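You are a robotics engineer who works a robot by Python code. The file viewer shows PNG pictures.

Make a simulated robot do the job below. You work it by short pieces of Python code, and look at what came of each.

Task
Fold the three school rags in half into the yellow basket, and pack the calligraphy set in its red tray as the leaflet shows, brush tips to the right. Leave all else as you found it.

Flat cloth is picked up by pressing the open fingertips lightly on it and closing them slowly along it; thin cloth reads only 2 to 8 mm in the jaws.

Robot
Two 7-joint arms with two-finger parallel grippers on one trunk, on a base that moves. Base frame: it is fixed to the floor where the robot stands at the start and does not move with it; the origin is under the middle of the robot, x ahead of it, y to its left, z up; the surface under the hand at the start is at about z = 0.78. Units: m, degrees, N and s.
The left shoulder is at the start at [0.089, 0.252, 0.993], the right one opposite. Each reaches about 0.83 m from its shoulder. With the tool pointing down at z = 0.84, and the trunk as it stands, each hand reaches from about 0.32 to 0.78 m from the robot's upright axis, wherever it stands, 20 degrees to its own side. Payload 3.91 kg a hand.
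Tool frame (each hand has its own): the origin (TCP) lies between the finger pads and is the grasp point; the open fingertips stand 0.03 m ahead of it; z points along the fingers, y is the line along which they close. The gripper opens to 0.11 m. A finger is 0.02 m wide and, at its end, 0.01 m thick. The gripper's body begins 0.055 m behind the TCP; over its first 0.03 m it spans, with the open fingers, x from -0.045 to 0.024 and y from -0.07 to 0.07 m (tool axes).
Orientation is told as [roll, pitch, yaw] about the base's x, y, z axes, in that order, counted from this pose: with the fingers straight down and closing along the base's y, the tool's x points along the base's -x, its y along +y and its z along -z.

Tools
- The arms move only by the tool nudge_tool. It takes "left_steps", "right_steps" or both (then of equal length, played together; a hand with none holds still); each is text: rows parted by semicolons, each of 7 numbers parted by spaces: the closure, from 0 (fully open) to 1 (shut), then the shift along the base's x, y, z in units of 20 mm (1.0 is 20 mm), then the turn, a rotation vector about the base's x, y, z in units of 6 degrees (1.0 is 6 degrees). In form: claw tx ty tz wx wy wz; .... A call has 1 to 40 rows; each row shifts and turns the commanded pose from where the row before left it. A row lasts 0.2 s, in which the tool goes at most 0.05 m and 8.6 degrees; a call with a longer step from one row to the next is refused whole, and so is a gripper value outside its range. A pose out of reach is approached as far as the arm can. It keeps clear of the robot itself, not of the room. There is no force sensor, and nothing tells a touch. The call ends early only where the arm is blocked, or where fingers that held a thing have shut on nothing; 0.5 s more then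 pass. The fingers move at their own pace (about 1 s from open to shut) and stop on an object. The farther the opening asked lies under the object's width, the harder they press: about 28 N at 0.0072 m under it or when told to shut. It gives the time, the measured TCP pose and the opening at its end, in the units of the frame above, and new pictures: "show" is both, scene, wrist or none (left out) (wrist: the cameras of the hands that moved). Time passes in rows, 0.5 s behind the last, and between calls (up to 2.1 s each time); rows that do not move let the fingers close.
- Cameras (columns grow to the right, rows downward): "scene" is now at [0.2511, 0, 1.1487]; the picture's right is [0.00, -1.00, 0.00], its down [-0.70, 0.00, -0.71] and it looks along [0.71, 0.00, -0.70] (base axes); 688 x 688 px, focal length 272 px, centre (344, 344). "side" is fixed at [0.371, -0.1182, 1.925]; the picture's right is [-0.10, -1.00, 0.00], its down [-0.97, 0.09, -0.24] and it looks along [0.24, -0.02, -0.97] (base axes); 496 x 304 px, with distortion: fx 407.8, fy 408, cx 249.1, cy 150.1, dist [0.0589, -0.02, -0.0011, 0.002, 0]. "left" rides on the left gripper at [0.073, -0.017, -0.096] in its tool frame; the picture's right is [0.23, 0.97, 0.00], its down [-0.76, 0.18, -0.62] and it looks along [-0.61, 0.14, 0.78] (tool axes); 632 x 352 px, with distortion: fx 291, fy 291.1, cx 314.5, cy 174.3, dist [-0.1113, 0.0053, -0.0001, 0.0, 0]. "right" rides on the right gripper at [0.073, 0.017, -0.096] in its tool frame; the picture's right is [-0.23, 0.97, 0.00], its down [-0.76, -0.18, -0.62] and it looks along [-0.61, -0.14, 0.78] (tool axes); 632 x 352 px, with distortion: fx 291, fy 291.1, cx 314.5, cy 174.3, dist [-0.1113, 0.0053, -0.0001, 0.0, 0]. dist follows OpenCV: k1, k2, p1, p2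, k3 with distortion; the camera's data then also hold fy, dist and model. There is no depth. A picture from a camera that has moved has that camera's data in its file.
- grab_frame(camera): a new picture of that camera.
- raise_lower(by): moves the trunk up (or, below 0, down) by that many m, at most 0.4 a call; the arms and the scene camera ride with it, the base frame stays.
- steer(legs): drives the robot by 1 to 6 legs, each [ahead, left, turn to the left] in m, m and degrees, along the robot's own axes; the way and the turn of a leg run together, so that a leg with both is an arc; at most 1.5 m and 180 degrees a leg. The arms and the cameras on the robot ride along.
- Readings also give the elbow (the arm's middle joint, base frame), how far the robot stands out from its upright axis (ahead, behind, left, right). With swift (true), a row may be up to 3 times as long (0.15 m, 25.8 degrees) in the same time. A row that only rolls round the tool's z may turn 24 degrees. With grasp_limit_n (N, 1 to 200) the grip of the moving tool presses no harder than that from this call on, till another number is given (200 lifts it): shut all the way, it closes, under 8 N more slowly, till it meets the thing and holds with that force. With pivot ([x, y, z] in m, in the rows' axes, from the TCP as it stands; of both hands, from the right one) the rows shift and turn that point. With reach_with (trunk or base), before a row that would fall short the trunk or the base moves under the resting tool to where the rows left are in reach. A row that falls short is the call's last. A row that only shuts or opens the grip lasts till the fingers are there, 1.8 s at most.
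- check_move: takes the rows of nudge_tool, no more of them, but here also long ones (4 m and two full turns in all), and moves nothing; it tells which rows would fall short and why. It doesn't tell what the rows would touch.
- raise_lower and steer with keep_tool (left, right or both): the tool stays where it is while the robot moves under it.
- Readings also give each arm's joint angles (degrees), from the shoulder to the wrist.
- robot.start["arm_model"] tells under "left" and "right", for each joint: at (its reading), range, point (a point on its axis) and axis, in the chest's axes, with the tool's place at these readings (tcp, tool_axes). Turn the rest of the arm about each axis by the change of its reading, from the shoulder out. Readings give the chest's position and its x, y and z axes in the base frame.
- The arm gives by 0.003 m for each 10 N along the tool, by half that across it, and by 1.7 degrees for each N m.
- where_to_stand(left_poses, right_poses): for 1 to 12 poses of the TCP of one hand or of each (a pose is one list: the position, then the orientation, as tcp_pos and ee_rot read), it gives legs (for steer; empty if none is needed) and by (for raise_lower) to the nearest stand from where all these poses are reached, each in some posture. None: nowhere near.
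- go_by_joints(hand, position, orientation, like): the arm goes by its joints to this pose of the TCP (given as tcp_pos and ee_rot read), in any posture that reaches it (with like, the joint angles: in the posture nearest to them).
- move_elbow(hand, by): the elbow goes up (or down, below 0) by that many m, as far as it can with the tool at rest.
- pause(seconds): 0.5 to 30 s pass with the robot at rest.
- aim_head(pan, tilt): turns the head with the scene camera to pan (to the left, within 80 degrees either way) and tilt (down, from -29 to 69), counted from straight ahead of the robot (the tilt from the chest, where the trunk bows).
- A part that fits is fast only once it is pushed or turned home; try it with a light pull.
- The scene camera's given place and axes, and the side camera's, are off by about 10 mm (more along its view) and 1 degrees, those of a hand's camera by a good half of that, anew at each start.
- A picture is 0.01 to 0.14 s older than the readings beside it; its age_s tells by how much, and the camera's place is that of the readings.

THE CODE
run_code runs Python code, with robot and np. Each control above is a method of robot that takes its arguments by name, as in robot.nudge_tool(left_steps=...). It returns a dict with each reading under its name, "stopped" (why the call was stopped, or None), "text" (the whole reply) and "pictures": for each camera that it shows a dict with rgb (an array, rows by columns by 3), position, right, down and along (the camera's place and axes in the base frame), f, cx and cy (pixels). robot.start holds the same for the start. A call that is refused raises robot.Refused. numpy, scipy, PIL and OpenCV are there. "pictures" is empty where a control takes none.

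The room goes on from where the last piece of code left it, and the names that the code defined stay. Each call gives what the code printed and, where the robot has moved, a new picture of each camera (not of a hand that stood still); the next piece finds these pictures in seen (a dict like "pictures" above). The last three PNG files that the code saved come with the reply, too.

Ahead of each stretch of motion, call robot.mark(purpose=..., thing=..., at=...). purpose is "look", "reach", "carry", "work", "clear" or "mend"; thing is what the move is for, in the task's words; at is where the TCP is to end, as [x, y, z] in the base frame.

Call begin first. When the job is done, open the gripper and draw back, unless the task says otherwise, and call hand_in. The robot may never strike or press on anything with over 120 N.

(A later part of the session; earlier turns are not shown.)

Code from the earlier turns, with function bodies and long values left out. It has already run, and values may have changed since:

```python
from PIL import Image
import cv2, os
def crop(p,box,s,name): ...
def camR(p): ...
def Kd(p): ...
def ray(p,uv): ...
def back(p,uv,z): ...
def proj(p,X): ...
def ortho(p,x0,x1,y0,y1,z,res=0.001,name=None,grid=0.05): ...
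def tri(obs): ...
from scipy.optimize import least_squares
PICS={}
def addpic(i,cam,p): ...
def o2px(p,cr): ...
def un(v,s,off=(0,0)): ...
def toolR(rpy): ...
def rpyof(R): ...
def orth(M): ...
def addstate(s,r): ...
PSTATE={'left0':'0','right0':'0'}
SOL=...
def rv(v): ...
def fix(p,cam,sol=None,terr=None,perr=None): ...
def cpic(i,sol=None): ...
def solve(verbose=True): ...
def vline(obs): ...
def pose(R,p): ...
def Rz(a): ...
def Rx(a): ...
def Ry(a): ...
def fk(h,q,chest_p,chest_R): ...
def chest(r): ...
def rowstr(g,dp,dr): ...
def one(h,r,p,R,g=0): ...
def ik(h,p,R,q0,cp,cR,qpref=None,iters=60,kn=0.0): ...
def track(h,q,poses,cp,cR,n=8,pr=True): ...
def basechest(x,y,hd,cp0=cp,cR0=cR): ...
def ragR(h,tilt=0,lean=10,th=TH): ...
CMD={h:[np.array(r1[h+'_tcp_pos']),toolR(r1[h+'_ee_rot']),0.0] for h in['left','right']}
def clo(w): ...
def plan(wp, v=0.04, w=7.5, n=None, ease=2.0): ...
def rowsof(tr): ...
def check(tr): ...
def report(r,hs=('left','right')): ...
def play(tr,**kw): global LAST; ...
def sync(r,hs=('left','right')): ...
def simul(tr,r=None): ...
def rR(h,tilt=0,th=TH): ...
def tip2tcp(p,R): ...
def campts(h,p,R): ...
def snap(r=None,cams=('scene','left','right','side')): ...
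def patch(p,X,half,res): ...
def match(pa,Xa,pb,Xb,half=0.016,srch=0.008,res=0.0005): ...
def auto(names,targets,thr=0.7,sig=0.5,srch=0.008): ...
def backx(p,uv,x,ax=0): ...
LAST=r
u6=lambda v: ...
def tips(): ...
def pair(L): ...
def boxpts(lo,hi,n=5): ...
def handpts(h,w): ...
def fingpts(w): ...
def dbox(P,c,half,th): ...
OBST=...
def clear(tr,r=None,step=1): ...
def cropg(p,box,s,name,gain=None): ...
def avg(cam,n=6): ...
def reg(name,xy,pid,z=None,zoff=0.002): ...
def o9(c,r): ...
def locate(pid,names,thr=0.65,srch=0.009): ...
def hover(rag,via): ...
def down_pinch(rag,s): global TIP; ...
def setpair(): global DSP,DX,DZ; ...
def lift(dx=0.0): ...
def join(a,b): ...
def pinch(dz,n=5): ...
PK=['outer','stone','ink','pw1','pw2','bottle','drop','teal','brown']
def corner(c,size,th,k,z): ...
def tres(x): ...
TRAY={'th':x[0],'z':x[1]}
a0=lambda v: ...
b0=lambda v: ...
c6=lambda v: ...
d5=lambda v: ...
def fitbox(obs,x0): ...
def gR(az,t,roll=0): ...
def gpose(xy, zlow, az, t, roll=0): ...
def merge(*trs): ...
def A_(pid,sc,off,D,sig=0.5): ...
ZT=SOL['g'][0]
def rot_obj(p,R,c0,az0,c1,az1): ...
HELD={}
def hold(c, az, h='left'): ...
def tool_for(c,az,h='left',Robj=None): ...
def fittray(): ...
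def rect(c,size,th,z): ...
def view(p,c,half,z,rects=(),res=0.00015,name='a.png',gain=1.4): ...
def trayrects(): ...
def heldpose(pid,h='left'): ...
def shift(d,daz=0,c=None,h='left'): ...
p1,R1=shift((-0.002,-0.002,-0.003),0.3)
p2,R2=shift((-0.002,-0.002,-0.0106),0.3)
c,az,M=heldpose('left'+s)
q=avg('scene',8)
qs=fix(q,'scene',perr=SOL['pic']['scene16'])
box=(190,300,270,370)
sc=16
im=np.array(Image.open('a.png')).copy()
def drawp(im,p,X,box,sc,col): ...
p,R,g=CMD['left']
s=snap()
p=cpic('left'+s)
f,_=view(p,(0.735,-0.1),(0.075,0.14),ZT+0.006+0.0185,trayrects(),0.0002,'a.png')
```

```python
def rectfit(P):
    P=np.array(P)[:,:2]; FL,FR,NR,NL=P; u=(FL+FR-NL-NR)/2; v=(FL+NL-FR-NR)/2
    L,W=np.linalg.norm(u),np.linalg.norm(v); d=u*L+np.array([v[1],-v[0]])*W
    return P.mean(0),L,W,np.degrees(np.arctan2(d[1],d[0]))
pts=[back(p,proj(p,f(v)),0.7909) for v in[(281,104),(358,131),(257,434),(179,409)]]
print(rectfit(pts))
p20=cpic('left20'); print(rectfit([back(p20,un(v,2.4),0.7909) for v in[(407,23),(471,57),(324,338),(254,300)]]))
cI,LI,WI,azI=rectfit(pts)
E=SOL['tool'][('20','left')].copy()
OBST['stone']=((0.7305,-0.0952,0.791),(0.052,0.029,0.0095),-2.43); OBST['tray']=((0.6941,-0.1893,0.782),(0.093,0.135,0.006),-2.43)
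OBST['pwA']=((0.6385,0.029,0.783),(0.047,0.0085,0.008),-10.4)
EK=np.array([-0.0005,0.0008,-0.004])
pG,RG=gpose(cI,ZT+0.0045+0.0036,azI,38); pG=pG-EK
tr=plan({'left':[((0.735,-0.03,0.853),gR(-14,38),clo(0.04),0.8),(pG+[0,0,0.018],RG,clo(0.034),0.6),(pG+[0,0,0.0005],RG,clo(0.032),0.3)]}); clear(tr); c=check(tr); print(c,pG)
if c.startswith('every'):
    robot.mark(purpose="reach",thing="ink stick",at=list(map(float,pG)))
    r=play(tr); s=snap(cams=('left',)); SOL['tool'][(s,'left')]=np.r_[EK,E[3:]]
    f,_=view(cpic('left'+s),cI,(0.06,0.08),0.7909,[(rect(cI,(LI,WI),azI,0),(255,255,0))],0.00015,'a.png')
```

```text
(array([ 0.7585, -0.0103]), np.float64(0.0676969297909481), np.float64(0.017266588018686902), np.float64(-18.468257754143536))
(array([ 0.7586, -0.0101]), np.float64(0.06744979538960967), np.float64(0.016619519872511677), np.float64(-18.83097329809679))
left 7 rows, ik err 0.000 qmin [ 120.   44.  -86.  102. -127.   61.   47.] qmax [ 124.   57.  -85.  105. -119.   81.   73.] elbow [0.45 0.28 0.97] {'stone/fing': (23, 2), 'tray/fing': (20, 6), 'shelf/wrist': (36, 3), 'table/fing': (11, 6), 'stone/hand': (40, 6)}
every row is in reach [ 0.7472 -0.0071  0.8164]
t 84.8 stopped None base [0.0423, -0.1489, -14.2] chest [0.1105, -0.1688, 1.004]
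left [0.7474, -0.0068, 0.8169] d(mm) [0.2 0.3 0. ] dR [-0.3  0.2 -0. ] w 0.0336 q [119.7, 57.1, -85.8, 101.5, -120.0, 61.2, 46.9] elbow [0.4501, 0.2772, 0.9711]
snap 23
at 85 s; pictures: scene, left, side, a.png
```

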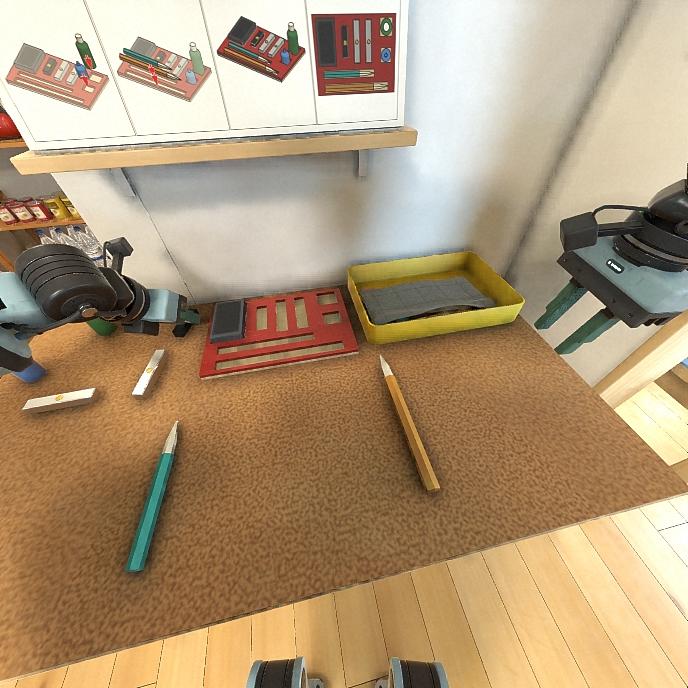

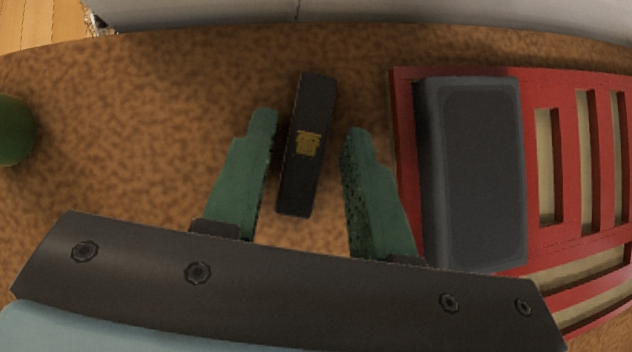

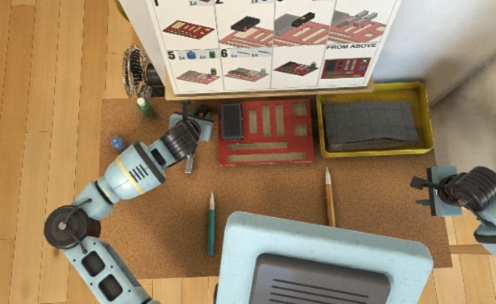

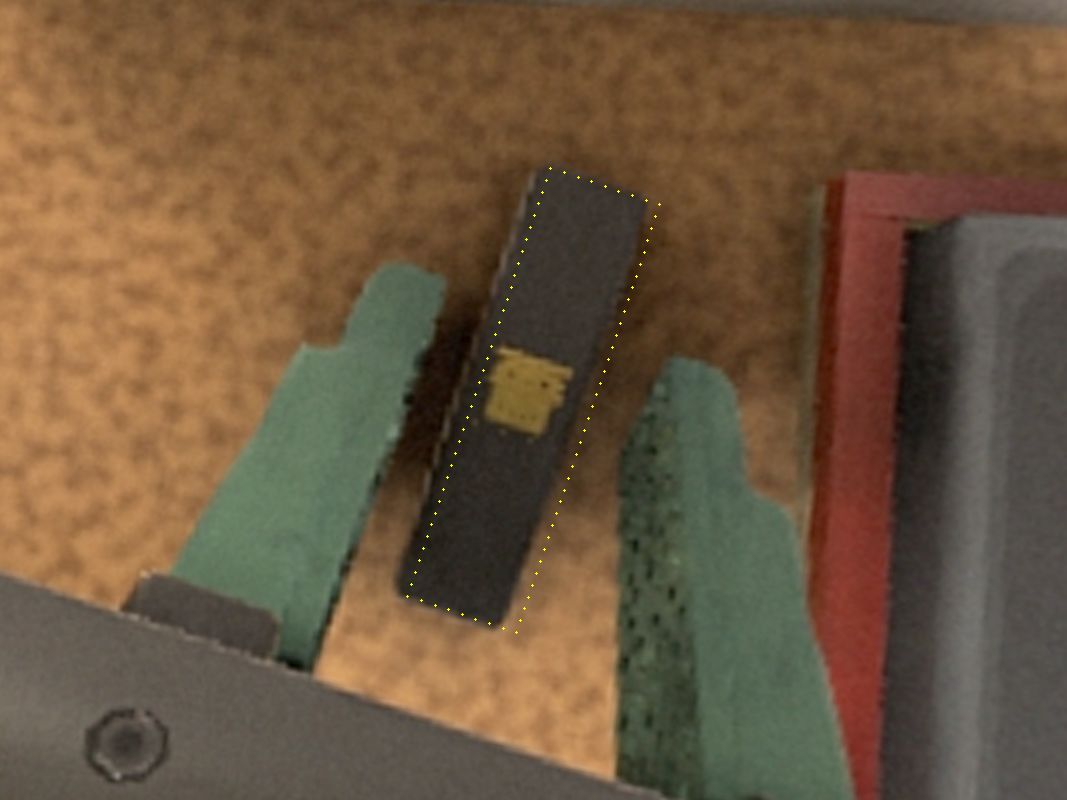

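```python
from scipy.ndimage import map_coordinates, gaussian_filter1d
def samp(p,X):
    uv=proj(p,X.reshape(-1,3)); H,W=p['rgb'].shape[:2]
    ok=((uv[:,0]>1)&(uv[:,0]<W-2)&(uv[:,1]>1)&(uv[:,1]<H-2)).reshape(X.shape[:-1])
    c=np.stack([map_coordinates(p['rgb'][...,k].astype(float),[uv[:,1],uv[:,0]],order=1,mode='nearest') for k in range(3)],-1).reshape(X.shape)
    return c,ok
FILLED={'stone'}
def trayfit(pid,e0,rng=(0.004,0.002,0.0015)):
    cam,p=PICS[pid]; e=np.array(e0,float); e0=e.copy()
    for R_ in rng:
        q=fix(p,cam,terr=e); XS=[];NS_=[];UV=[]
        for k in PK:
            if k in FILLED: continue
            P=rect(TRAY[k][:2],TRAY[k][2:],TRAY['th'],TRAY['z']); cen=P.mean(0)
            for a,b in zip(P,np.roll(P,-1,0)):
                L=np.linalg.norm(b-a); d=(b-a)/L; n=np.array([-d[1],d[0],0]); 
                if n@(cen-a)<0: n=-n
                if k=='outer': n=-n
                t=np.arange(-R_-0.001,R_+0.001,0.0001)
                for u in np.arange(0.003,L-0.0029,0.003 if L<0.12 else 0.006):
                    X0=a+d*u; X=X0+t[:,None,None]*n+np.array([-.001,0,.001])[None,:,None]*d
                    c,ok=samp(q,X)
                    if not ok.all(): continue
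                    c=c.mean(1); o=c[:6].mean(0)
                    if not(o[0]>1.6*o[1] and o[0]>55 and o[2]>0.68*o[1]): continue
                    dist=np.linalg.norm(c-o,axis=1); gdt=gaussian_filter1d(dist,2.5,order=1)
                    pk_=[i for i in range(7,len(t)-7) if gdt[i]>=gdt[i-1] and gdt[i]>gdt[i+1] and gdt[i]>1.0]
                    if not pk_: continue
                    i=pk_[0]; inn=c[min(i+9,len(t)-1)]
                    if inn[1]>inn[0]*1.02: continue
                    XS.append(X0); NS_.append(n); UV.append(proj(q,X0+t[i]*n))
        XS,NS_,UV=map(np.array,(XS,NS_,UV))
        def f(x):
            Y=back(fix(p,cam,terr=x),UV,TRAY['z'])
            return np.r_[((Y-XS)*NS_).sum(1)/0.0005,(x-np.r_[e0[:3],0.003,0.003,0])/np.array([.003]*3+[.004]*3)*2]
        r=least_squares(f,e,x_scale=0.01,loss='cauchy'); e=r.x
    print(pid,len(XS),'edge pts, median abs %.2f mm'%(np.median(np.abs(r.fun[:-6]))*0.5),'err',np.round(e[:3]*1000,1),np.round(np.degrees(e[3:]),2))
    SOL['tool'][(PSTATE[pid],cam)]=e; return e
e20=SOL['tool'][('20','left')].copy()
trayfit('left22',e20); trayfit('left21',e20); E=trayfit('left23',e20)
robot.mark(purpose="reach",thing="ink stick",at=list(map(float,CMD['left'][0])))
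r=play({'left':[(CMD['left'][0],CMD['left'][1],1.0)]},grasp_limit_n=15)
def hold_c(c,az,E,h='left'):
    # like hold, but the closing fingers have centred and squared the thing
    p=np.array(LAST[h+'_tcp_pos']); R=toolR(LAST[h+'_ee_rot']); hold(np.array(c)-E[:3],az,h); o,Ro=HELD[h]; o[1]=0; HELD[h]=(o,Ro)
hold_c(np.r_[cI,ZT],azI,E)
pk=TRAY['ink']; EP=np.array([0,0.0012,-0.0042])
W=[tool_for(np.r_[cI,ZT+0.03]-EP,azI)+(1,0.6),tool_for(np.array([0.738,-0.095,ZT+0.042])-EP,-8)+(1,0.9),tool_for(np.array([pk[0],pk[1],ZT+0.034])-EP,TRAY['th'])+(1,0.7),tool_for(np.array([pk[0],pk[1],ZT+0.02])-EP,TRAY['th'])+(1,0.4)]
tr=plan({'left':W}); clear(tr); c=check(tr); print(c)
if c.startswith('every') and 0.012<r['left_grip_width']<0.02:
    robot.mark(purpose="carry",thing="ink stick into the red tray",at=list(map(float,W[-1][0]-[0,0,0.013])))
    r=play(tr); s=snap()
    def look(s,key,size,hgt,e0):
        global f,p
        e=trayfit('left'+s,e0); p=cpic('left'+s); c,az,M=heldpose('left'+s); print('held',c,az,'pocket',TRAY[key][:2],TRAY['th'])
        view(p,(0.70,-0.19),(0.105,0.15),TRAY['z'],trayrects(),0.00024,'a.png')
        half=(max(size[0]/2+0.015,0.035),max(size[1]/2+0.015,0.04))
        f,_=view(p,c,half,c[2]+hgt,[(rect(c[:2],size,az,0),(255,255,0)),(rect(TRAY[key][:2],TRAY[key][2:],TRAY['th'],0),(0,255,255))],0.00012,'b.png',1.6)
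        return e,c,az
    e,c,az=look(s,'ink',(0.0675,0.0166),0.015,E)
```

```text
left22 292 edge pts, median abs 0.29 mm err [-1.7  1.  -3.9] [0.66 0.23 0.26]
left21 262 edge pts, median abs 0.29 mm err [-1.1  1.3 -4.5] [0.48 0.36 0.13]
left23 288 edge pts, median abs 0.34 mm err [-2.2  0.5 -3.8] [0.48 0.36 0.21]
t 86.2 stopped None base [0.0423, -0.1489, -14.2] chest [0.1104, -0.1688, 1.004]
left [0.7474, -0.0069, 0.8168] d(mm) [ 0.2  0.2 -0.1] dR [-0.3  0.2 -0.1] w 0.0171 q [119.7, 57.1, -85.7, 101.5, -120.1, 61.3, 46.9] elbow [0.4501, 0.2772, 0.9711]
left 9 rows, ik err 0.000 qmin [ 120.   32.  -87.   98. -129.   62.   46.] qmax [ 125.   57.  -84.  104. -118.   84.   79.] elbow [0.51 0.15 0.98] {'table/fing': (19, 0), 'tray/fing': (19, 8), 'shelf/wrist': (32, 2), 'shelf/hand': (36, 4), 'stone/fing': (25, 8)}
every row is in reach
t 88.3 stopped None base [0.0423, -0.1489, -14.2] chest [0.1102, -0.1687, 1.0051]
left [0.714, -0.1563, 0.8366] d(mm) [-0.1  0.8 -0.6] dR [-0.  -0.1 -0.3] w 0.0171 q [123.4, 32.3, -87.5, 97.9, -129.2, 82.7, 78.9] elbow [0.5129, 0.1469, 0.9801]
snap 24
left24 234 edge pts, median abs 0.29 mm err [-0.8  1.3 -4. ] [0.75 0.28 0.26]
held [ 0.727  -0.1553  0.7952] -2.5074360779415685 pocket [ 0.7279 -0.1567] -2.427046317972091
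at 88 s; pictures: scene, left, side, a.png, b.png
```

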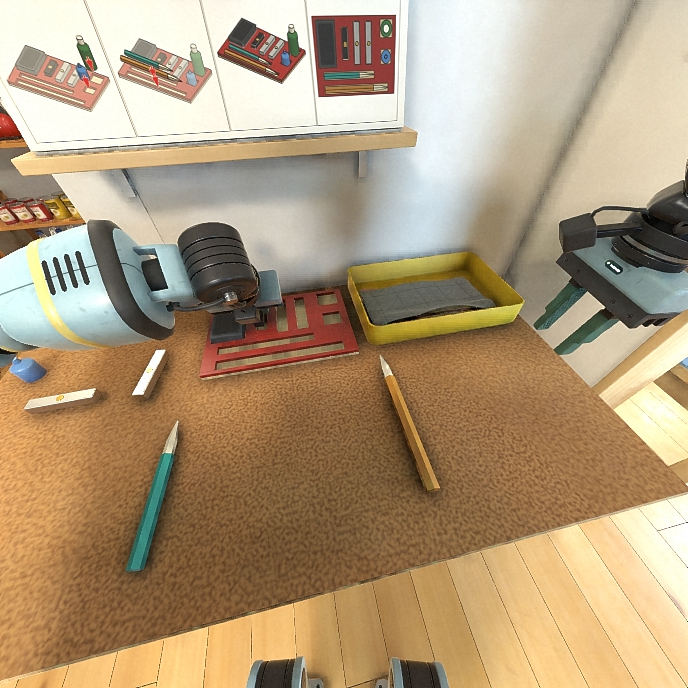

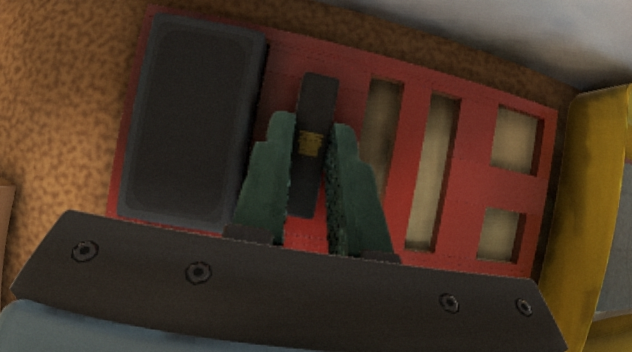

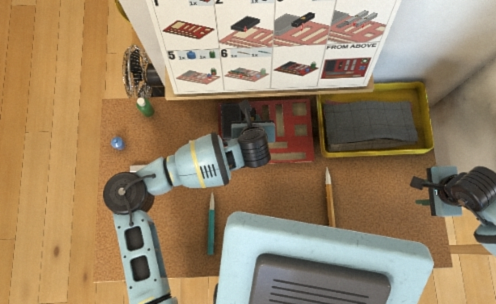

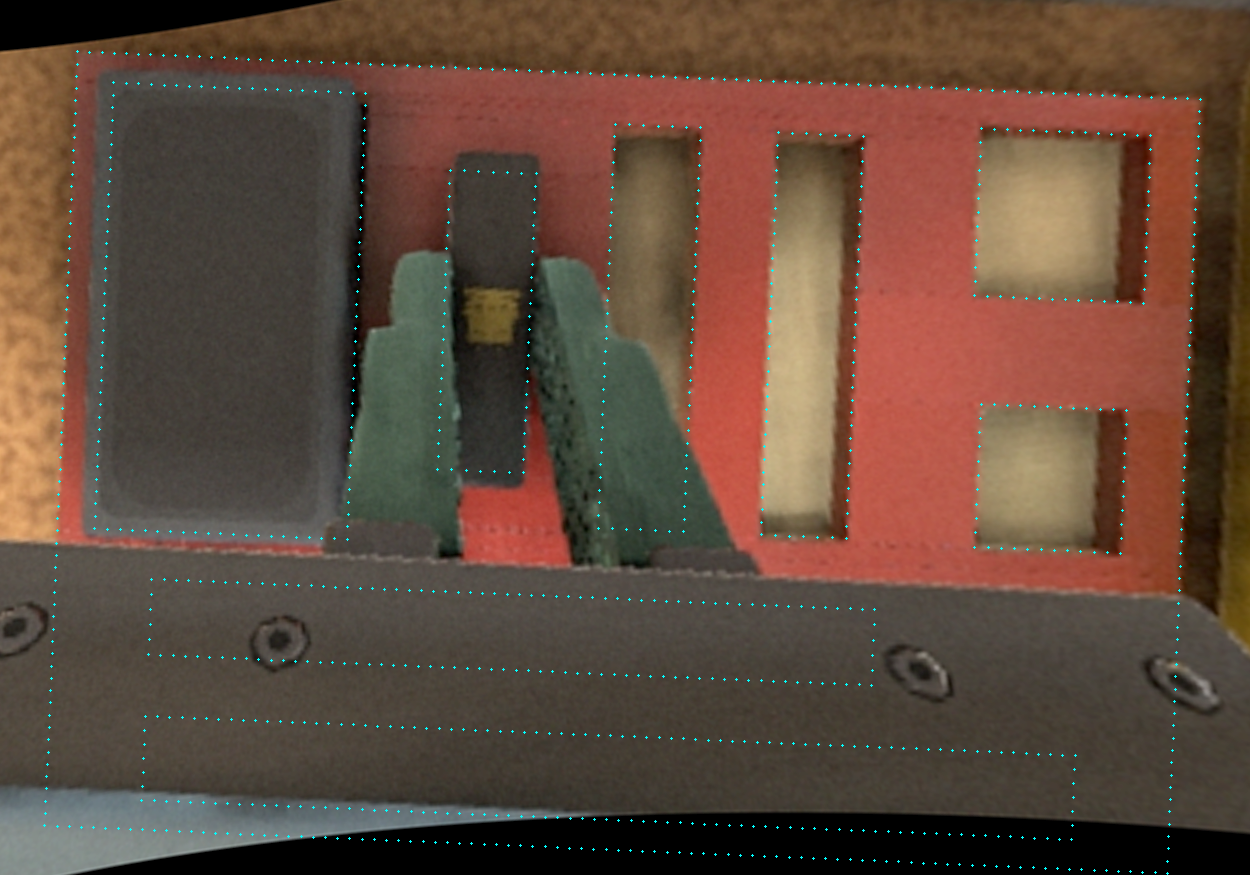

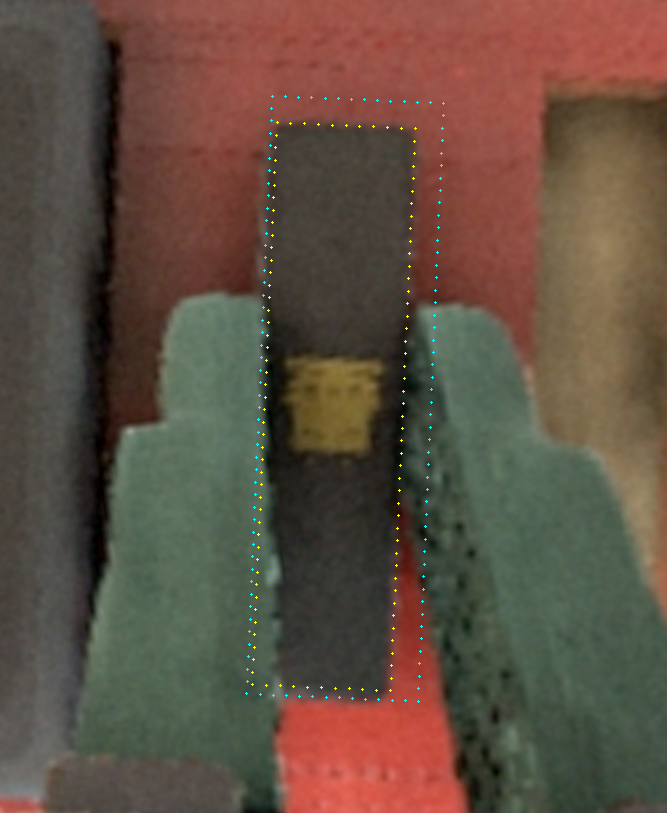

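```python
def setdown(dxy,daz,ztold,thing,piv=None,h='left'):
    dz=ztold-LAST[h+'_tcp_pos'][2]
    p1,R1=shift((dxy[0],dxy[1],-0.002),daz,piv,h); p2,R2=shift((dxy[0],dxy[1],dz),daz,piv,h); g=CMD[h][2]
    d0=LAST[h+'_tcp_pos'][2]-CMD[h][0][2]
    robot.mark(purpose="carry",thing=thing,at=list(map(float,p2)))
    r=play({h:[(p1,R1,g),(p1+0.35*(p2-p1),R1,g),(p1+0.75*(p2-p1),R2,g),(p2,R2,g)]})
    short=r[h+'_tcp_pos'][2]-ztold; print('short by %.1f mm'%(short*1000)); return short
def letgo(w,thing,h='left'):
    p,R,g=CMD[h]; robot.mark(purpose="clear",thing=thing,at=list(map(float,p+[0,0,0.03])))
    return play({h:[(p,R,clo(w))]})
sh=setdown((0.0009,-0.0014),0,0.8252,"ink stick into the red tray")
if sh<0.0015:
    letgo(0.026,"ink stick"); FILLED.add('ink')
    A=[SOL['pts'][n] for n in['aFL','aFR','aNR','aNL']]; cA,LA,WA,azA=rectfit(A); print(cA,LA,WA,azA)
    EK=np.array([-0.002,0.001,-0.0032]); pG,RG=gpose(cA,ZT+0.0045+0.0036,azA,38); pG=pG-EK
    p0,R0_,g0=CMD['left']
    tr=plan({'left':[(p0+[-0.002,0,0.02],R0_,g0,0.6),((0.675,-0.07,0.862),gR(-6,38),clo(0.034),1),(pG+[0.002,-0.004,0.022],RG,clo(0.034),0.8),(pG+[0,0,0.0005],RG,clo(0.034),0.3)]}); clear(tr); c=check(tr); print(c,pG)
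    if c.startswith('every'):
        robot.mark(purpose="reach",thing="first paperweight",at=list(map(float,pG)))
        r=play(tr); s=snap(); E=trayfit('left'+s,np.r_[EK,e[3:]])
        f,_=view(cpic('left'+s),cA,(0.065,0.08),0.791,[(rect(cA,(LA,WA),azA,0),(255,255,0))],0.00015,'a.png',1.1)
        cropg(PICS['scene'+s][1],(190,280,370,390),7,'b.png')
```

```text
t 89.4 stopped None base [0.0423, -0.1489, -14.2] chest [0.1102, -0.1687, 1.0051]
left [0.7149, -0.1575, 0.8248] d(mm) [-0.1  1.  -1. ] dR [-0.   0.  -0.3] w 0.0171 q [122.3, 32.0, -88.0, 97.4, -130.3, 81.9, 79.3] elbow [0.513, 0.1461, 0.9742]
short by -0.4 mm
t 90.1 stopped None base [0.0423, -0.1489, -14.2] chest [0.1102, -0.1686, 1.0051]
left [0.7148, -0.1577, 0.8249] d(mm) [-0.2  0.8 -0.9] dR [-0.1  0.  -0.1] w 0.0261 q [122.2, 31.9, -87.9, 97.3, -130.4, 82.1, 79.6] elbow [0.5129, 0.145, 0.974]
[0.6384 0.0291] 0.09341339212487407 0.016867087641162737 -10.501146461596347
left 11 rows, ik err 0.000 qmin [ 119.   32.  -88.   97. -130.   72.   67.] qmax [ 125.   71.  -85.  130. -125.   84.   79.] elbow [0.39 0.34 0.98] {'table/fing': (11, 10), 'stone/fing': (12, 0), 'tray/fing': (15, 0), 'shelf/hand': (36, 3), 'pwA/fing': (8, 9)}
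every row is in reach [0.6282 0.0303 0.8156]
t 92.6 stopped None base [0.0422, -0.1489, -14.2] chest [0.1102, -0.1687, 1.0052]
left [0.6283, 0.0303, 0.8155] d(mm) [ 0.1 -0.  -0.6] dR [-0.1  0.2  0.1] w 0.0351 q [118.6, 71.2, -87.1, 129.5, -129.2, 71.6, 68.3] elbow [0.392, 0.3349, 0.9768]
snap 25
left25 197 edge pts, median abs 0.31 mm err [-2.5 -0.  -3.9] [0.64 0.2  0.12]
at 93 s; pictures: scene, left, side, a.png, b.png
```

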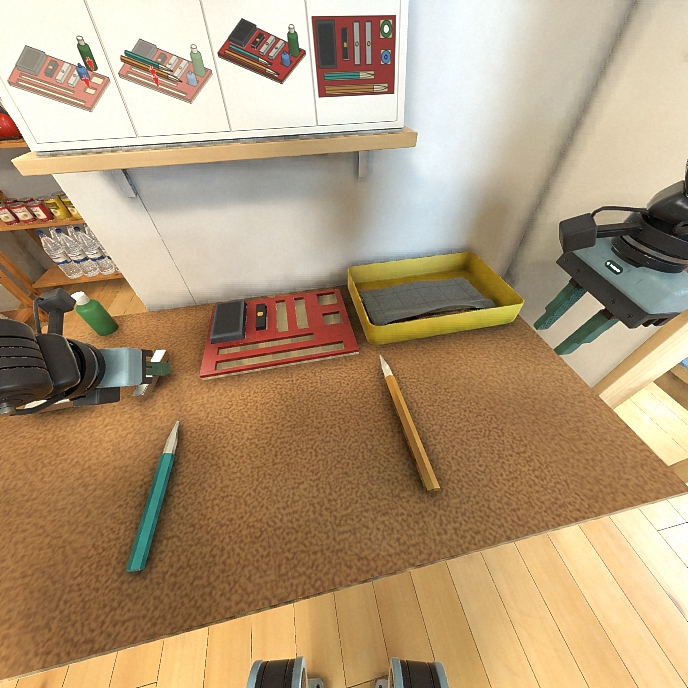

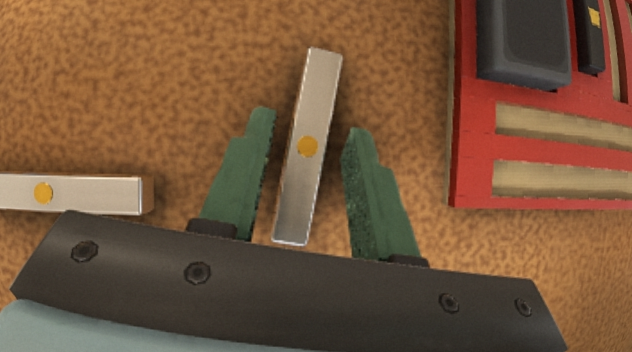

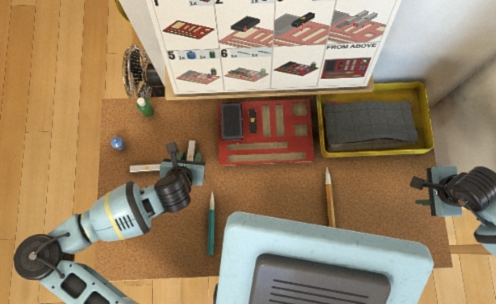

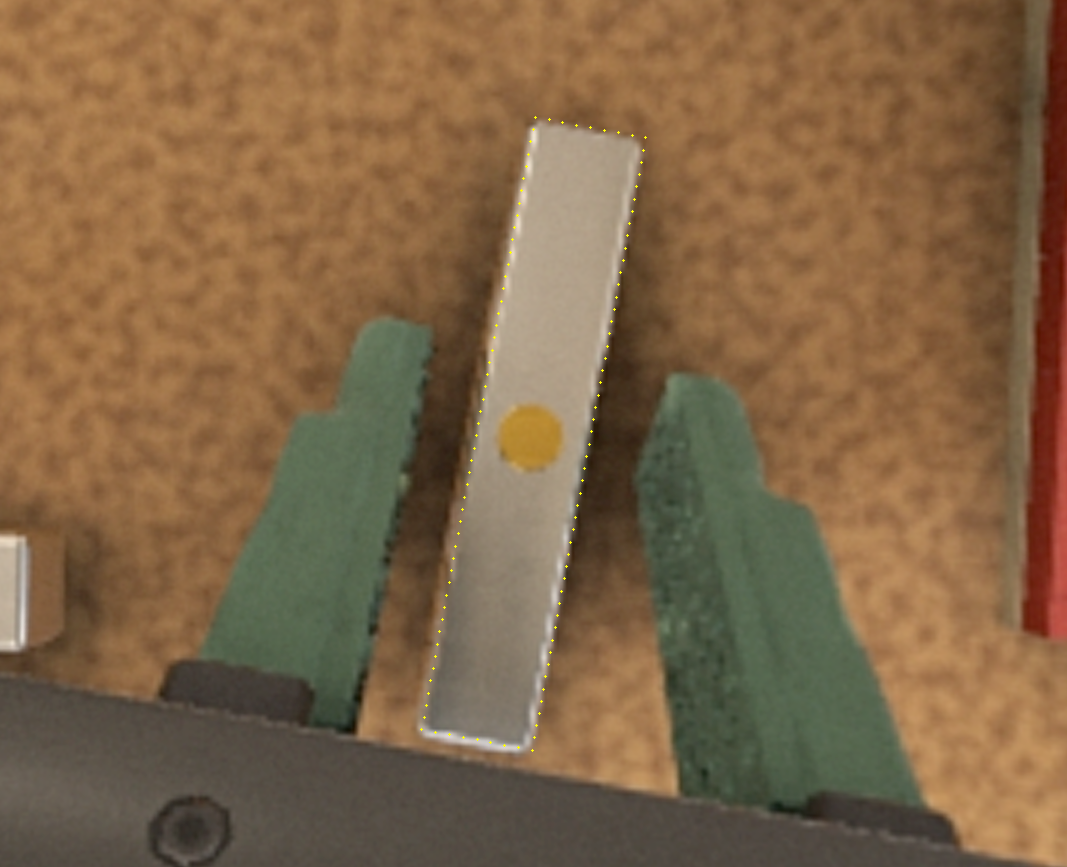

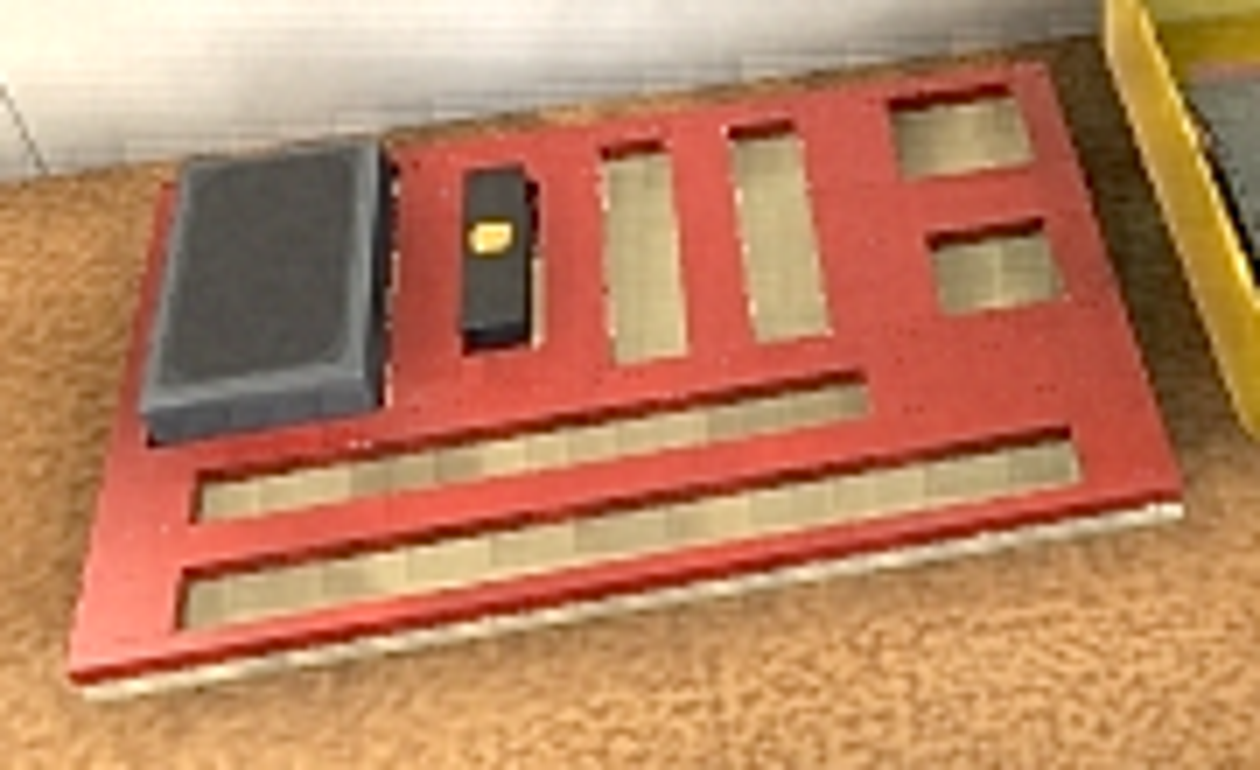

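```python
OBST.pop('pwA'); OBST['ink']=((0.7279,-0.1567,0.789),(0.034,0.0085,0.008),-2.43)
robot.mark(purpose="reach",thing="first paperweight",at=list(map(float,CMD['left'][0])))
r=play({'left':[(CMD['left'][0],CMD['left'][1],1.0)]},grasp_limit_n=25)
hold_c(np.r_[cA+[-0.0005,0],ZT],azA,E)
pk=TRAY['pw1']; EP=np.array([-0.0003,0.0022,-0.0045])
W=[tool_for(np.r_[cA,ZT+0.028]-EP+[0.002,-0.003,0],azA)+(1,0.6),tool_for(np.array([0.685,-0.09,ZT+0.045])-EP,-6)+(1,0.9),tool_for(np.array([pk[0]-0.001,pk[1]+0.003,ZT+0.036])-EP,TRAY['th'])+(1,0.8),tool_for(np.array([pk[0],pk[1],ZT+0.02])-EP,TRAY['th'])+(1,0.4)]
tr=plan({'left':W}); clear(tr); c=check(tr); print(c)
if c.startswith('every') and 0.012<r['left_grip_width']<0.02:
    robot.mark(purpose="carry",thing="first paperweight into the red tray",at=list(map(float,W[-1][0]-[0,0,0.012])))
    r=play(tr); s=snap()
    e,c,az=look(s,'pw1',(0.0932,0.0168),0.015,e)
```

```text
t 93.6 stopped None base [0.0423, -0.1489, -14.2] chest [0.1101, -0.1687, 1.0052]
left [0.6284, 0.0304, 0.8155] d(mm) [ 0.2  0.1 -0.6] dR [-0.1  0.2  0.1] w 0.0174 q [118.6, 71.2, -87.1, 129.4, -129.2, 71.7, 68.3] elbow [0.392, 0.3349, 0.9768]
left 11 rows, ik err 0.000 qmin [ 119.   25.  -87.   92. -130.   73.   67.] qmax [ 125.   71.  -84.  130. -125.   86.   80.] elbow [0.52 0.11 0.98] {'table/fing': (18, 0), 'stone/fing': (30, 4), 'shelf/hand': (36, 6), 'ink/fing': (25, 10), 'tray/fing': (18, 10)}
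every row is in reach
t 96.1 stopped None base [0.0423, -0.1489, -14.2] chest [0.1106, -0.1687, 1.0038]
left [0.7144, -0.1971, 0.8355] d(mm) [-0.3  0.3 -0.6] dR [-0.2 -0.1 -0.3] w 0.0174 q [124.4, 25.4, -88.6, 92.2, -128.8, 83.1, 80.5] elbow [0.52, 0.1079, 0.983]
snap 26
left26 182 edge pts, median abs 0.21 mm err [-0.3  1.1 -4. ] [0.96 0.2  0.27]
held [ 0.7261 -0.1961  0.7956] -2.4527598309741356 pocket [ 0.7264 -0.1957] -2.427046317972091
at 96 s; pictures: scene, left, side, a.png, b.png
```

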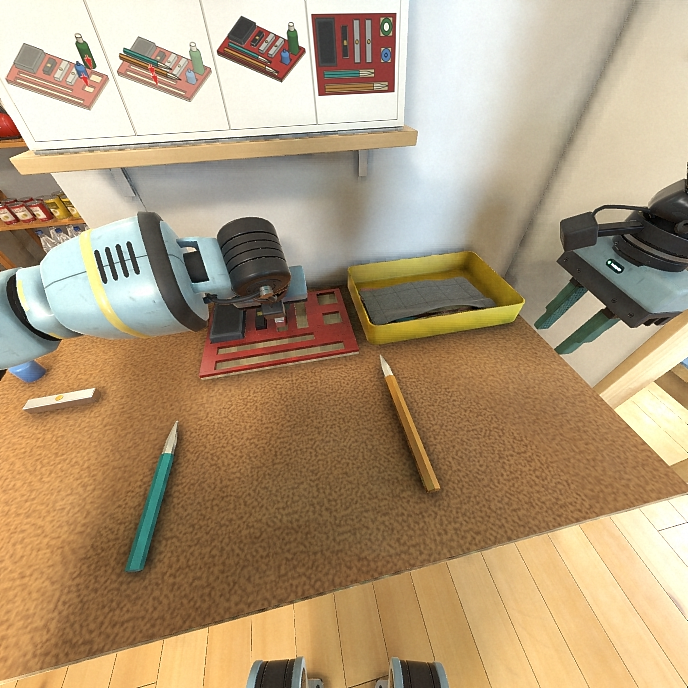

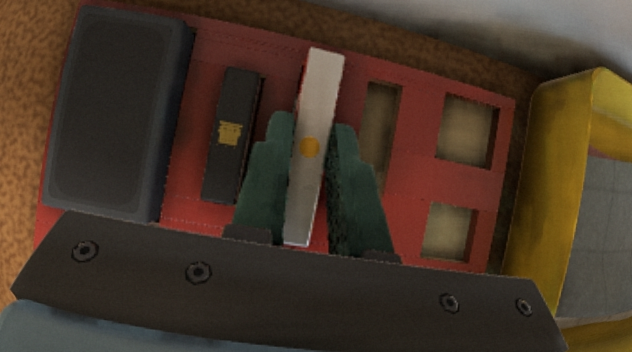

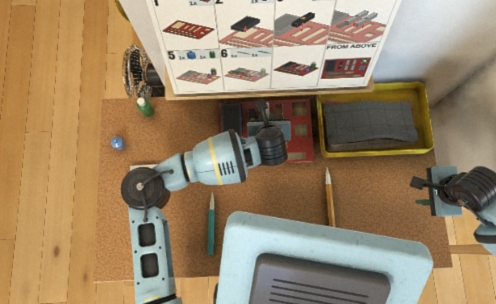

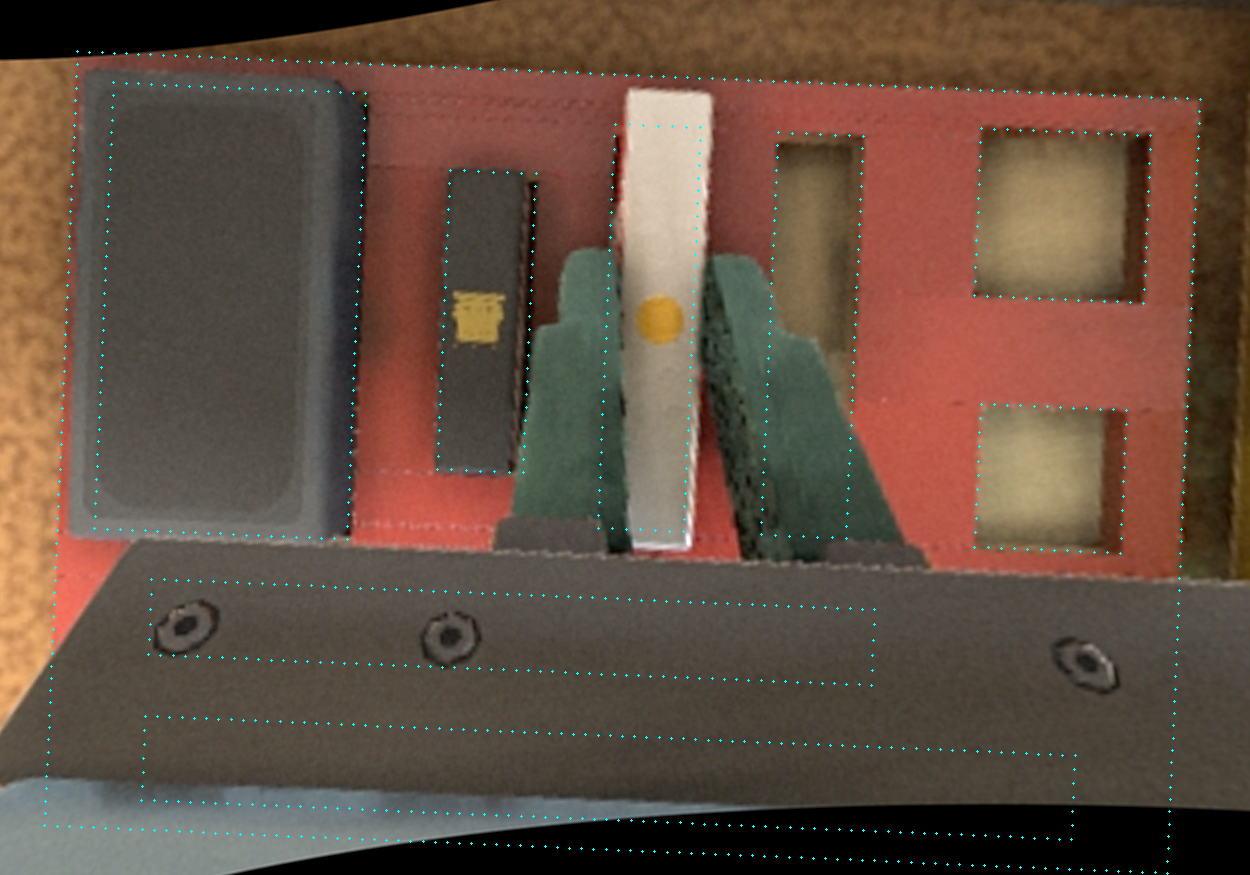

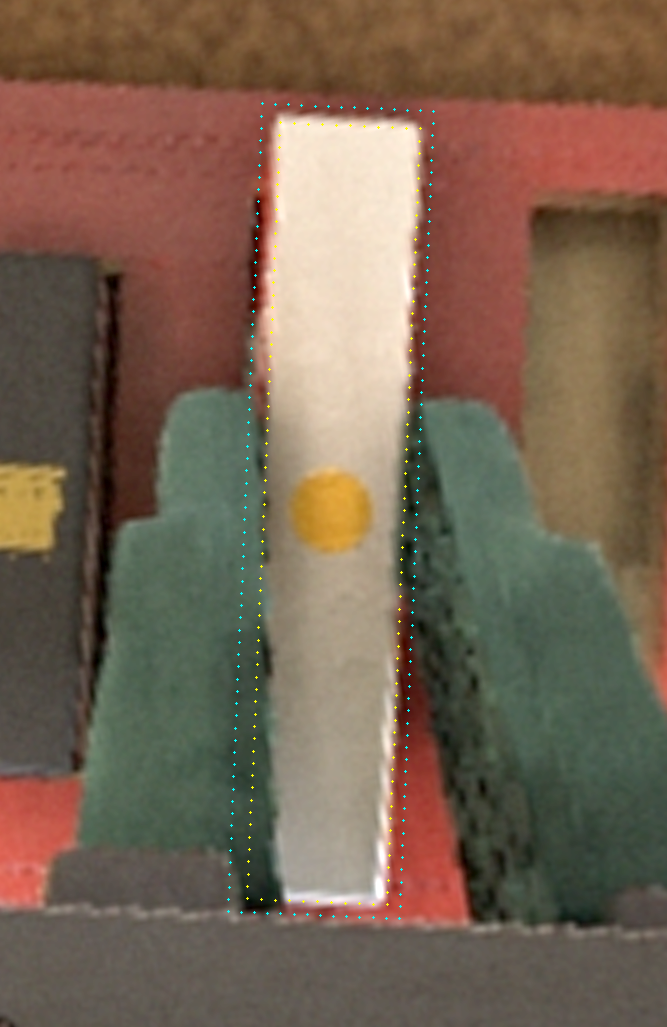

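```python
p25=cpic('left25'); print([back(p25,v,0.791) for v in[(140,177),(141,214),(43,193),(0,174),(0,211)]])
cB=np.array([0.6152,0.1523]); azB=-91.0
sh=setdown((0.0,0.0003),0,0.8250,"first paperweight into the red tray")
if sh<0.0015:
    letgo(0.026,"first paperweight"); FILLED.add('pw1'); OBST['pw1']=((0.7264,-0.1957,0.789),(0.047,0.0085,0.008),-2.43)
    EK=np.array([-0.002,-0.0008,-0.002]); pG,RG=gpose(cB,ZT+0.0045+0.0036,azB,38); pG=pG-EK
    p0,R0_,g0=CMD['left']
    tr=plan({'left':[(p0+[-0.002,0,0.02],R0_,g0,0.6),((0.66,-0.06,0.865),gR(-35,38),clo(0.034),1),(pG+[0.003,-0.008,0.028],RG,clo(0.034),1),(pG+[0,0,0.0005],RG,clo(0.034),0.35)]}); clear(tr); c=check(tr); print(c,pG)
    if c.startswith('every'):
        robot.mark(purpose="reach",thing="second paperweight",at=list(map(float,pG)))
        r=play(tr); s=snap(); SOL['tool'][(s,'left')]=np.r_[EK,0,0,0]
        f,_=view(cpic('left'+s),cB,(0.07,0.09),0.791,[(rect(cB,(0.0932,0.0168),azB,0),(255,255,0))],0.00015,'a.png',1.1)
        cropg(PICS['scene'+s][1],(190,280,370,390),7,'b.png')
```

```text
[array([0.623 , 0.1055, 0.791 ]), array([0.6062, 0.1054, 0.791 ]), array([0.6153, 0.1532, 0.791 ]), array([0.624 , 0.1785, 0.791 ]), array([0.6061, 0.1795, 0.791 ])]
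t 97.3 stopped None base [0.0423, -0.1489, -14.2] chest [0.1105, -0.1686, 1.0038]
left [0.7149, -0.1969, 0.8246] d(mm) [ 0.2  0.2 -1. ] dR [-0.2 -0.1 -0.3] w 0.0174 q [123.3, 25.4, -89.1, 92.1, -129.9, 82.3, 80.9] elbow [0.5188, 0.108, 0.9769]
short by -0.4 mm
t 97.9 stopped None base [0.0423, -0.1489, -14.2] chest [0.1104, -0.1686, 1.0039]
left [0.7151, -0.1969, 0.8248] d(mm) [ 0.4  0.2 -0.8] dR [-0.2 -0.1 -0.3] w 0.0255 q [123.3, 25.4, -89.0, 92.1, -129.9, 82.3, 80.9] elbow [0.5188, 0.108, 0.9769]
left 17 rows, ik err 0.000 qmin [ 117.   25.  -89.   92. -129.   56.  -74.] qmax [126.  85. -83. 118. -55.  84.  81.] elbow [0.33 0.38 0.99] {'table/fing': (9, 16), 'tray/fing': (15, 0), 'ink/fing': (11, 0), 'pw1/fing': (6, 0), 'shelf/hand': (32, 4), 'stone/fing': (30, 3), 'dropper/hand': (11, 16), 'dropper/fing': (37, 16)}
every row is in reach [0.6174 0.1655 0.8144]
t 101.7 stopped None base [0.0423, -0.1489, -14.2] chest [0.1101, -0.1685, 1.0048]
left [0.6177, 0.1656, 0.8142] d(mm) [ 0.3  0.1 -0.7] dR [-0.3  0.2  0. ] w 0.0345 q [112.0, 84.5, -79.7, 93.4, -54.8, 73.9, -74.5] elbow [0.3259, 0.3751, 0.9828]
snap 27
at 102 s; pictures: scene, left, side, a.png, b.png
```

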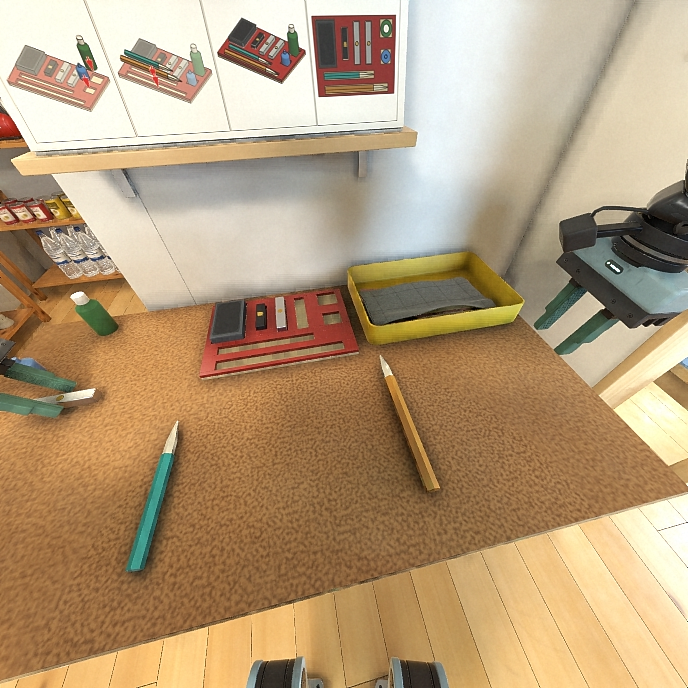

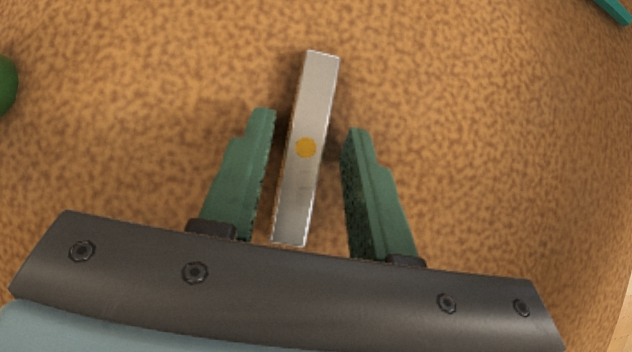

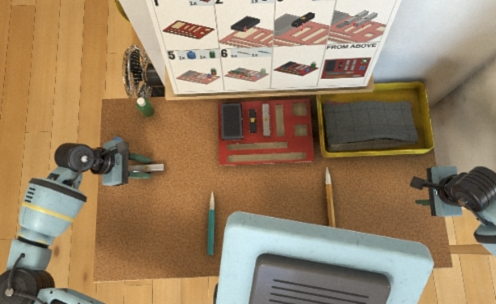

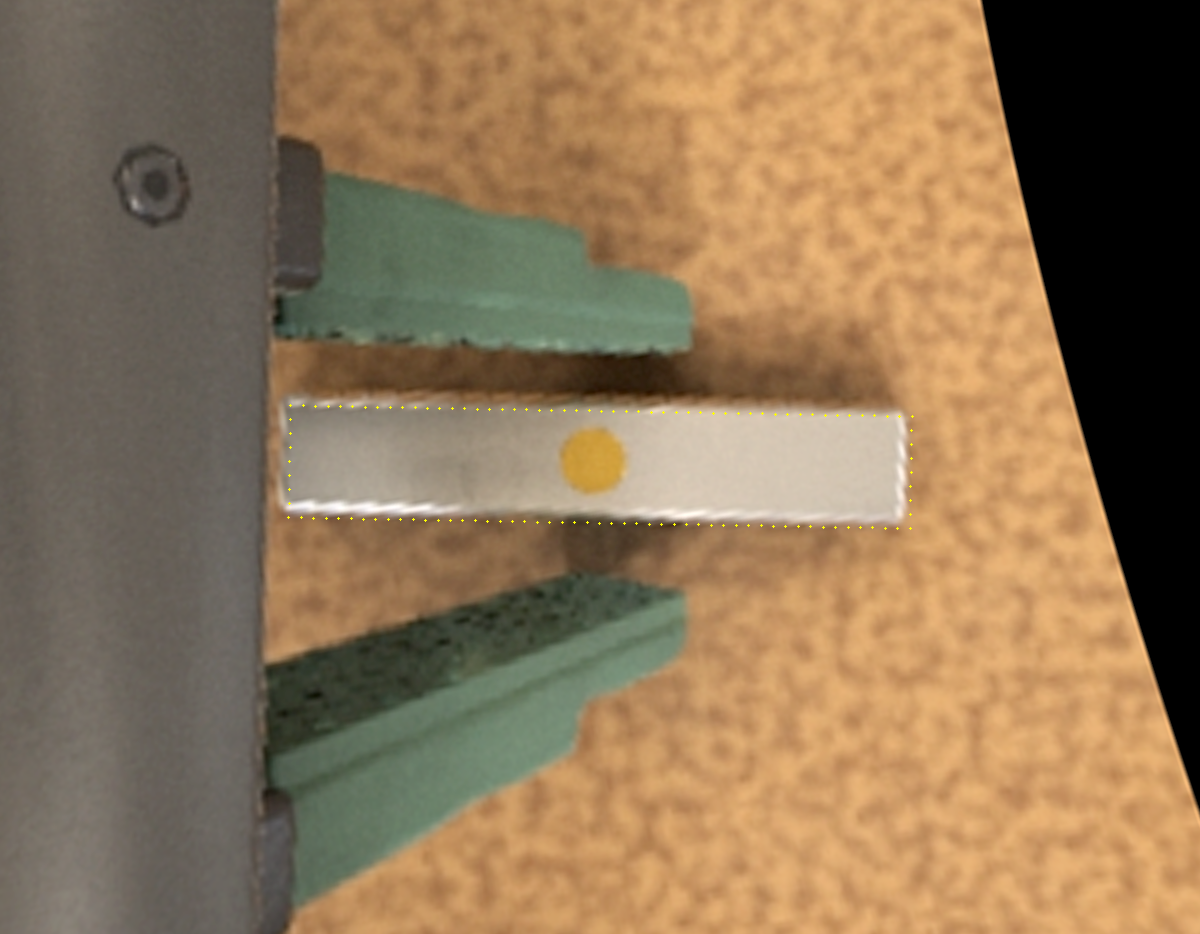

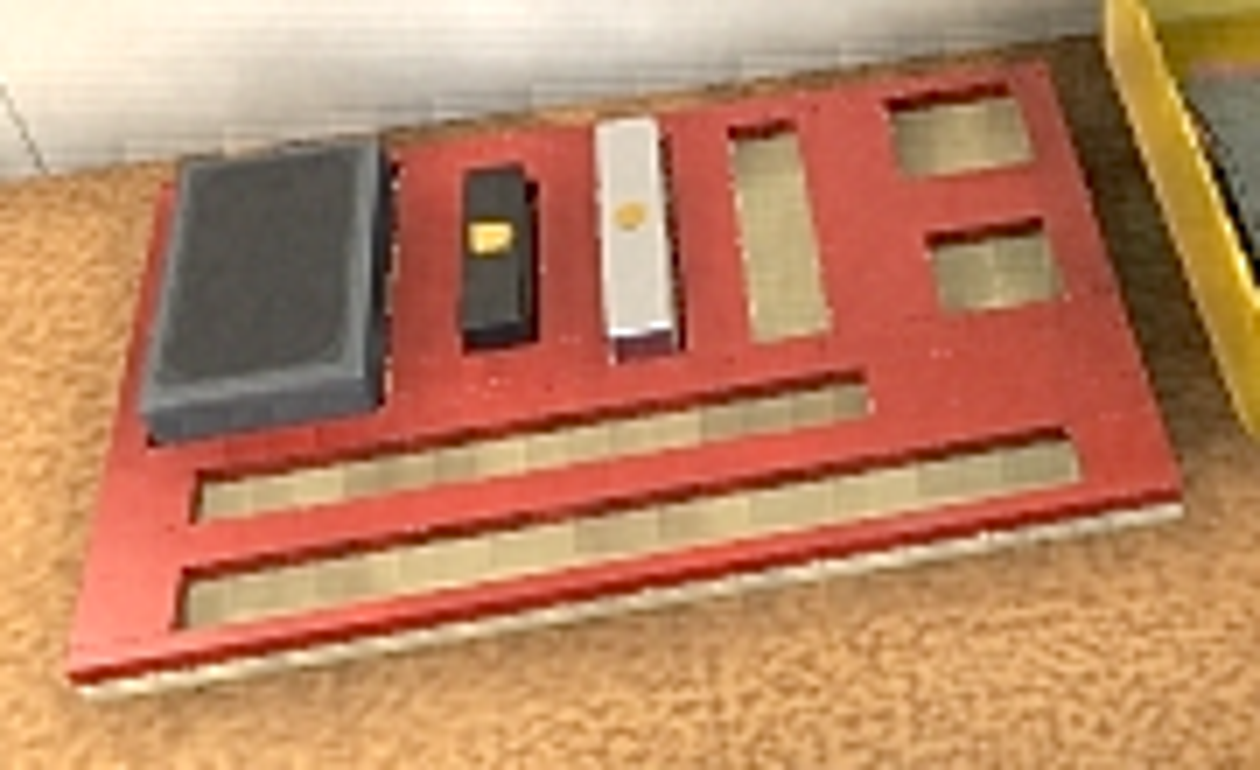

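```python
robot.mark(purpose="reach",thing="second paperweight",at=list(map(float,CMD['left'][0])))
r=play({'left':[(CMD['left'][0],CMD['left'][1],1.0)]})
hold_c(np.r_[cB+[0.0005,0.001],ZT],azB,np.r_[EK,0,0,0])
pk=TRAY['pw2']; EP=np.array([0,0.0015,-0.0045])
W=[tool_for(np.r_[cB,ZT+0.03]-EP+[0.0,-0.004,0],azB)+(1,0.6),tool_for(np.array([0.655,-0.05,ZT+0.048])-EP,-45)+(1,1),tool_for(np.array([pk[0]-0.003,pk[1]+0.006,ZT+0.038])-EP,TRAY['th']-2)+(1,1),tool_for(np.array([pk[0],pk[1],ZT+0.02])-EP,TRAY['th'])+(1,0.4)]
tr=plan({'left':W}); clear(tr); c=check(tr); print(c)
if c.startswith('every') and 0.012<r['left_grip_width']<0.02:
    robot.mark(purpose="carry",thing="second paperweight into the red tray",at=list(map(float,W[-1][0]-[0,0,0.012])))
    r=play(tr); s=snap()
    e,c,az=look(s,'pw2',(0.0932,0.0168),0.015,e)
```

```text
t 102.7 stopped None base [0.0423, -0.1489, -14.2] chest [0.1101, -0.1685, 1.0048]
left [0.6178, 0.1656, 0.8142] d(mm) [ 0.4  0.1 -0.7] dR [-0.3  0.2  0. ] w 0.0174 q [112.0, 84.5, -79.6, 93.4, -54.8, 73.8, -74.5] elbow [0.3259, 0.3751, 0.9828]
left 16 rows, ik err 0.000 qmin [ 113.   19.  -86.   86. -131.   57.  -73.] qmax [124.  86. -77. 119. -55.  86.  80.] elbow [0.52 0.07 0.97] {'table/fing': (17, 0), 'dropper/hand': (18, 0), 'shelf/hand': (33, 10), 'stone/fing': (34, 9), 'ink/fing': (36, 10), 'pw1/fing': (24, 15), 'tray/fing': (19, 15)}
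every row is in reach
t 106.3 stopped None base [0.0423, -0.1489, -14.2] chest [0.1102, -0.1686, 1.005]
left [0.7132, -0.2365, 0.8364] d(mm) [ 0.1 -0.8 -0.3] dR [-0.1  0.1  0.1] w 0.0174 q [124.5, 18.8, -89.1, 86.3, -129.2, 83.4, 81.5] elbow [0.5209, 0.069, 0.9851]
snap 28
left28 138 edge pts, median abs 0.16 mm err [ 0.4  0.9 -4.4] [1.17 0.26 0.3 ]
held [ 0.7248 -0.2355  0.7954] -2.060447220303682 pocket [ 0.7246 -0.2348] -2.427046317972091
at 106 s; pictures: scene, left, side, a.png, b.png
```

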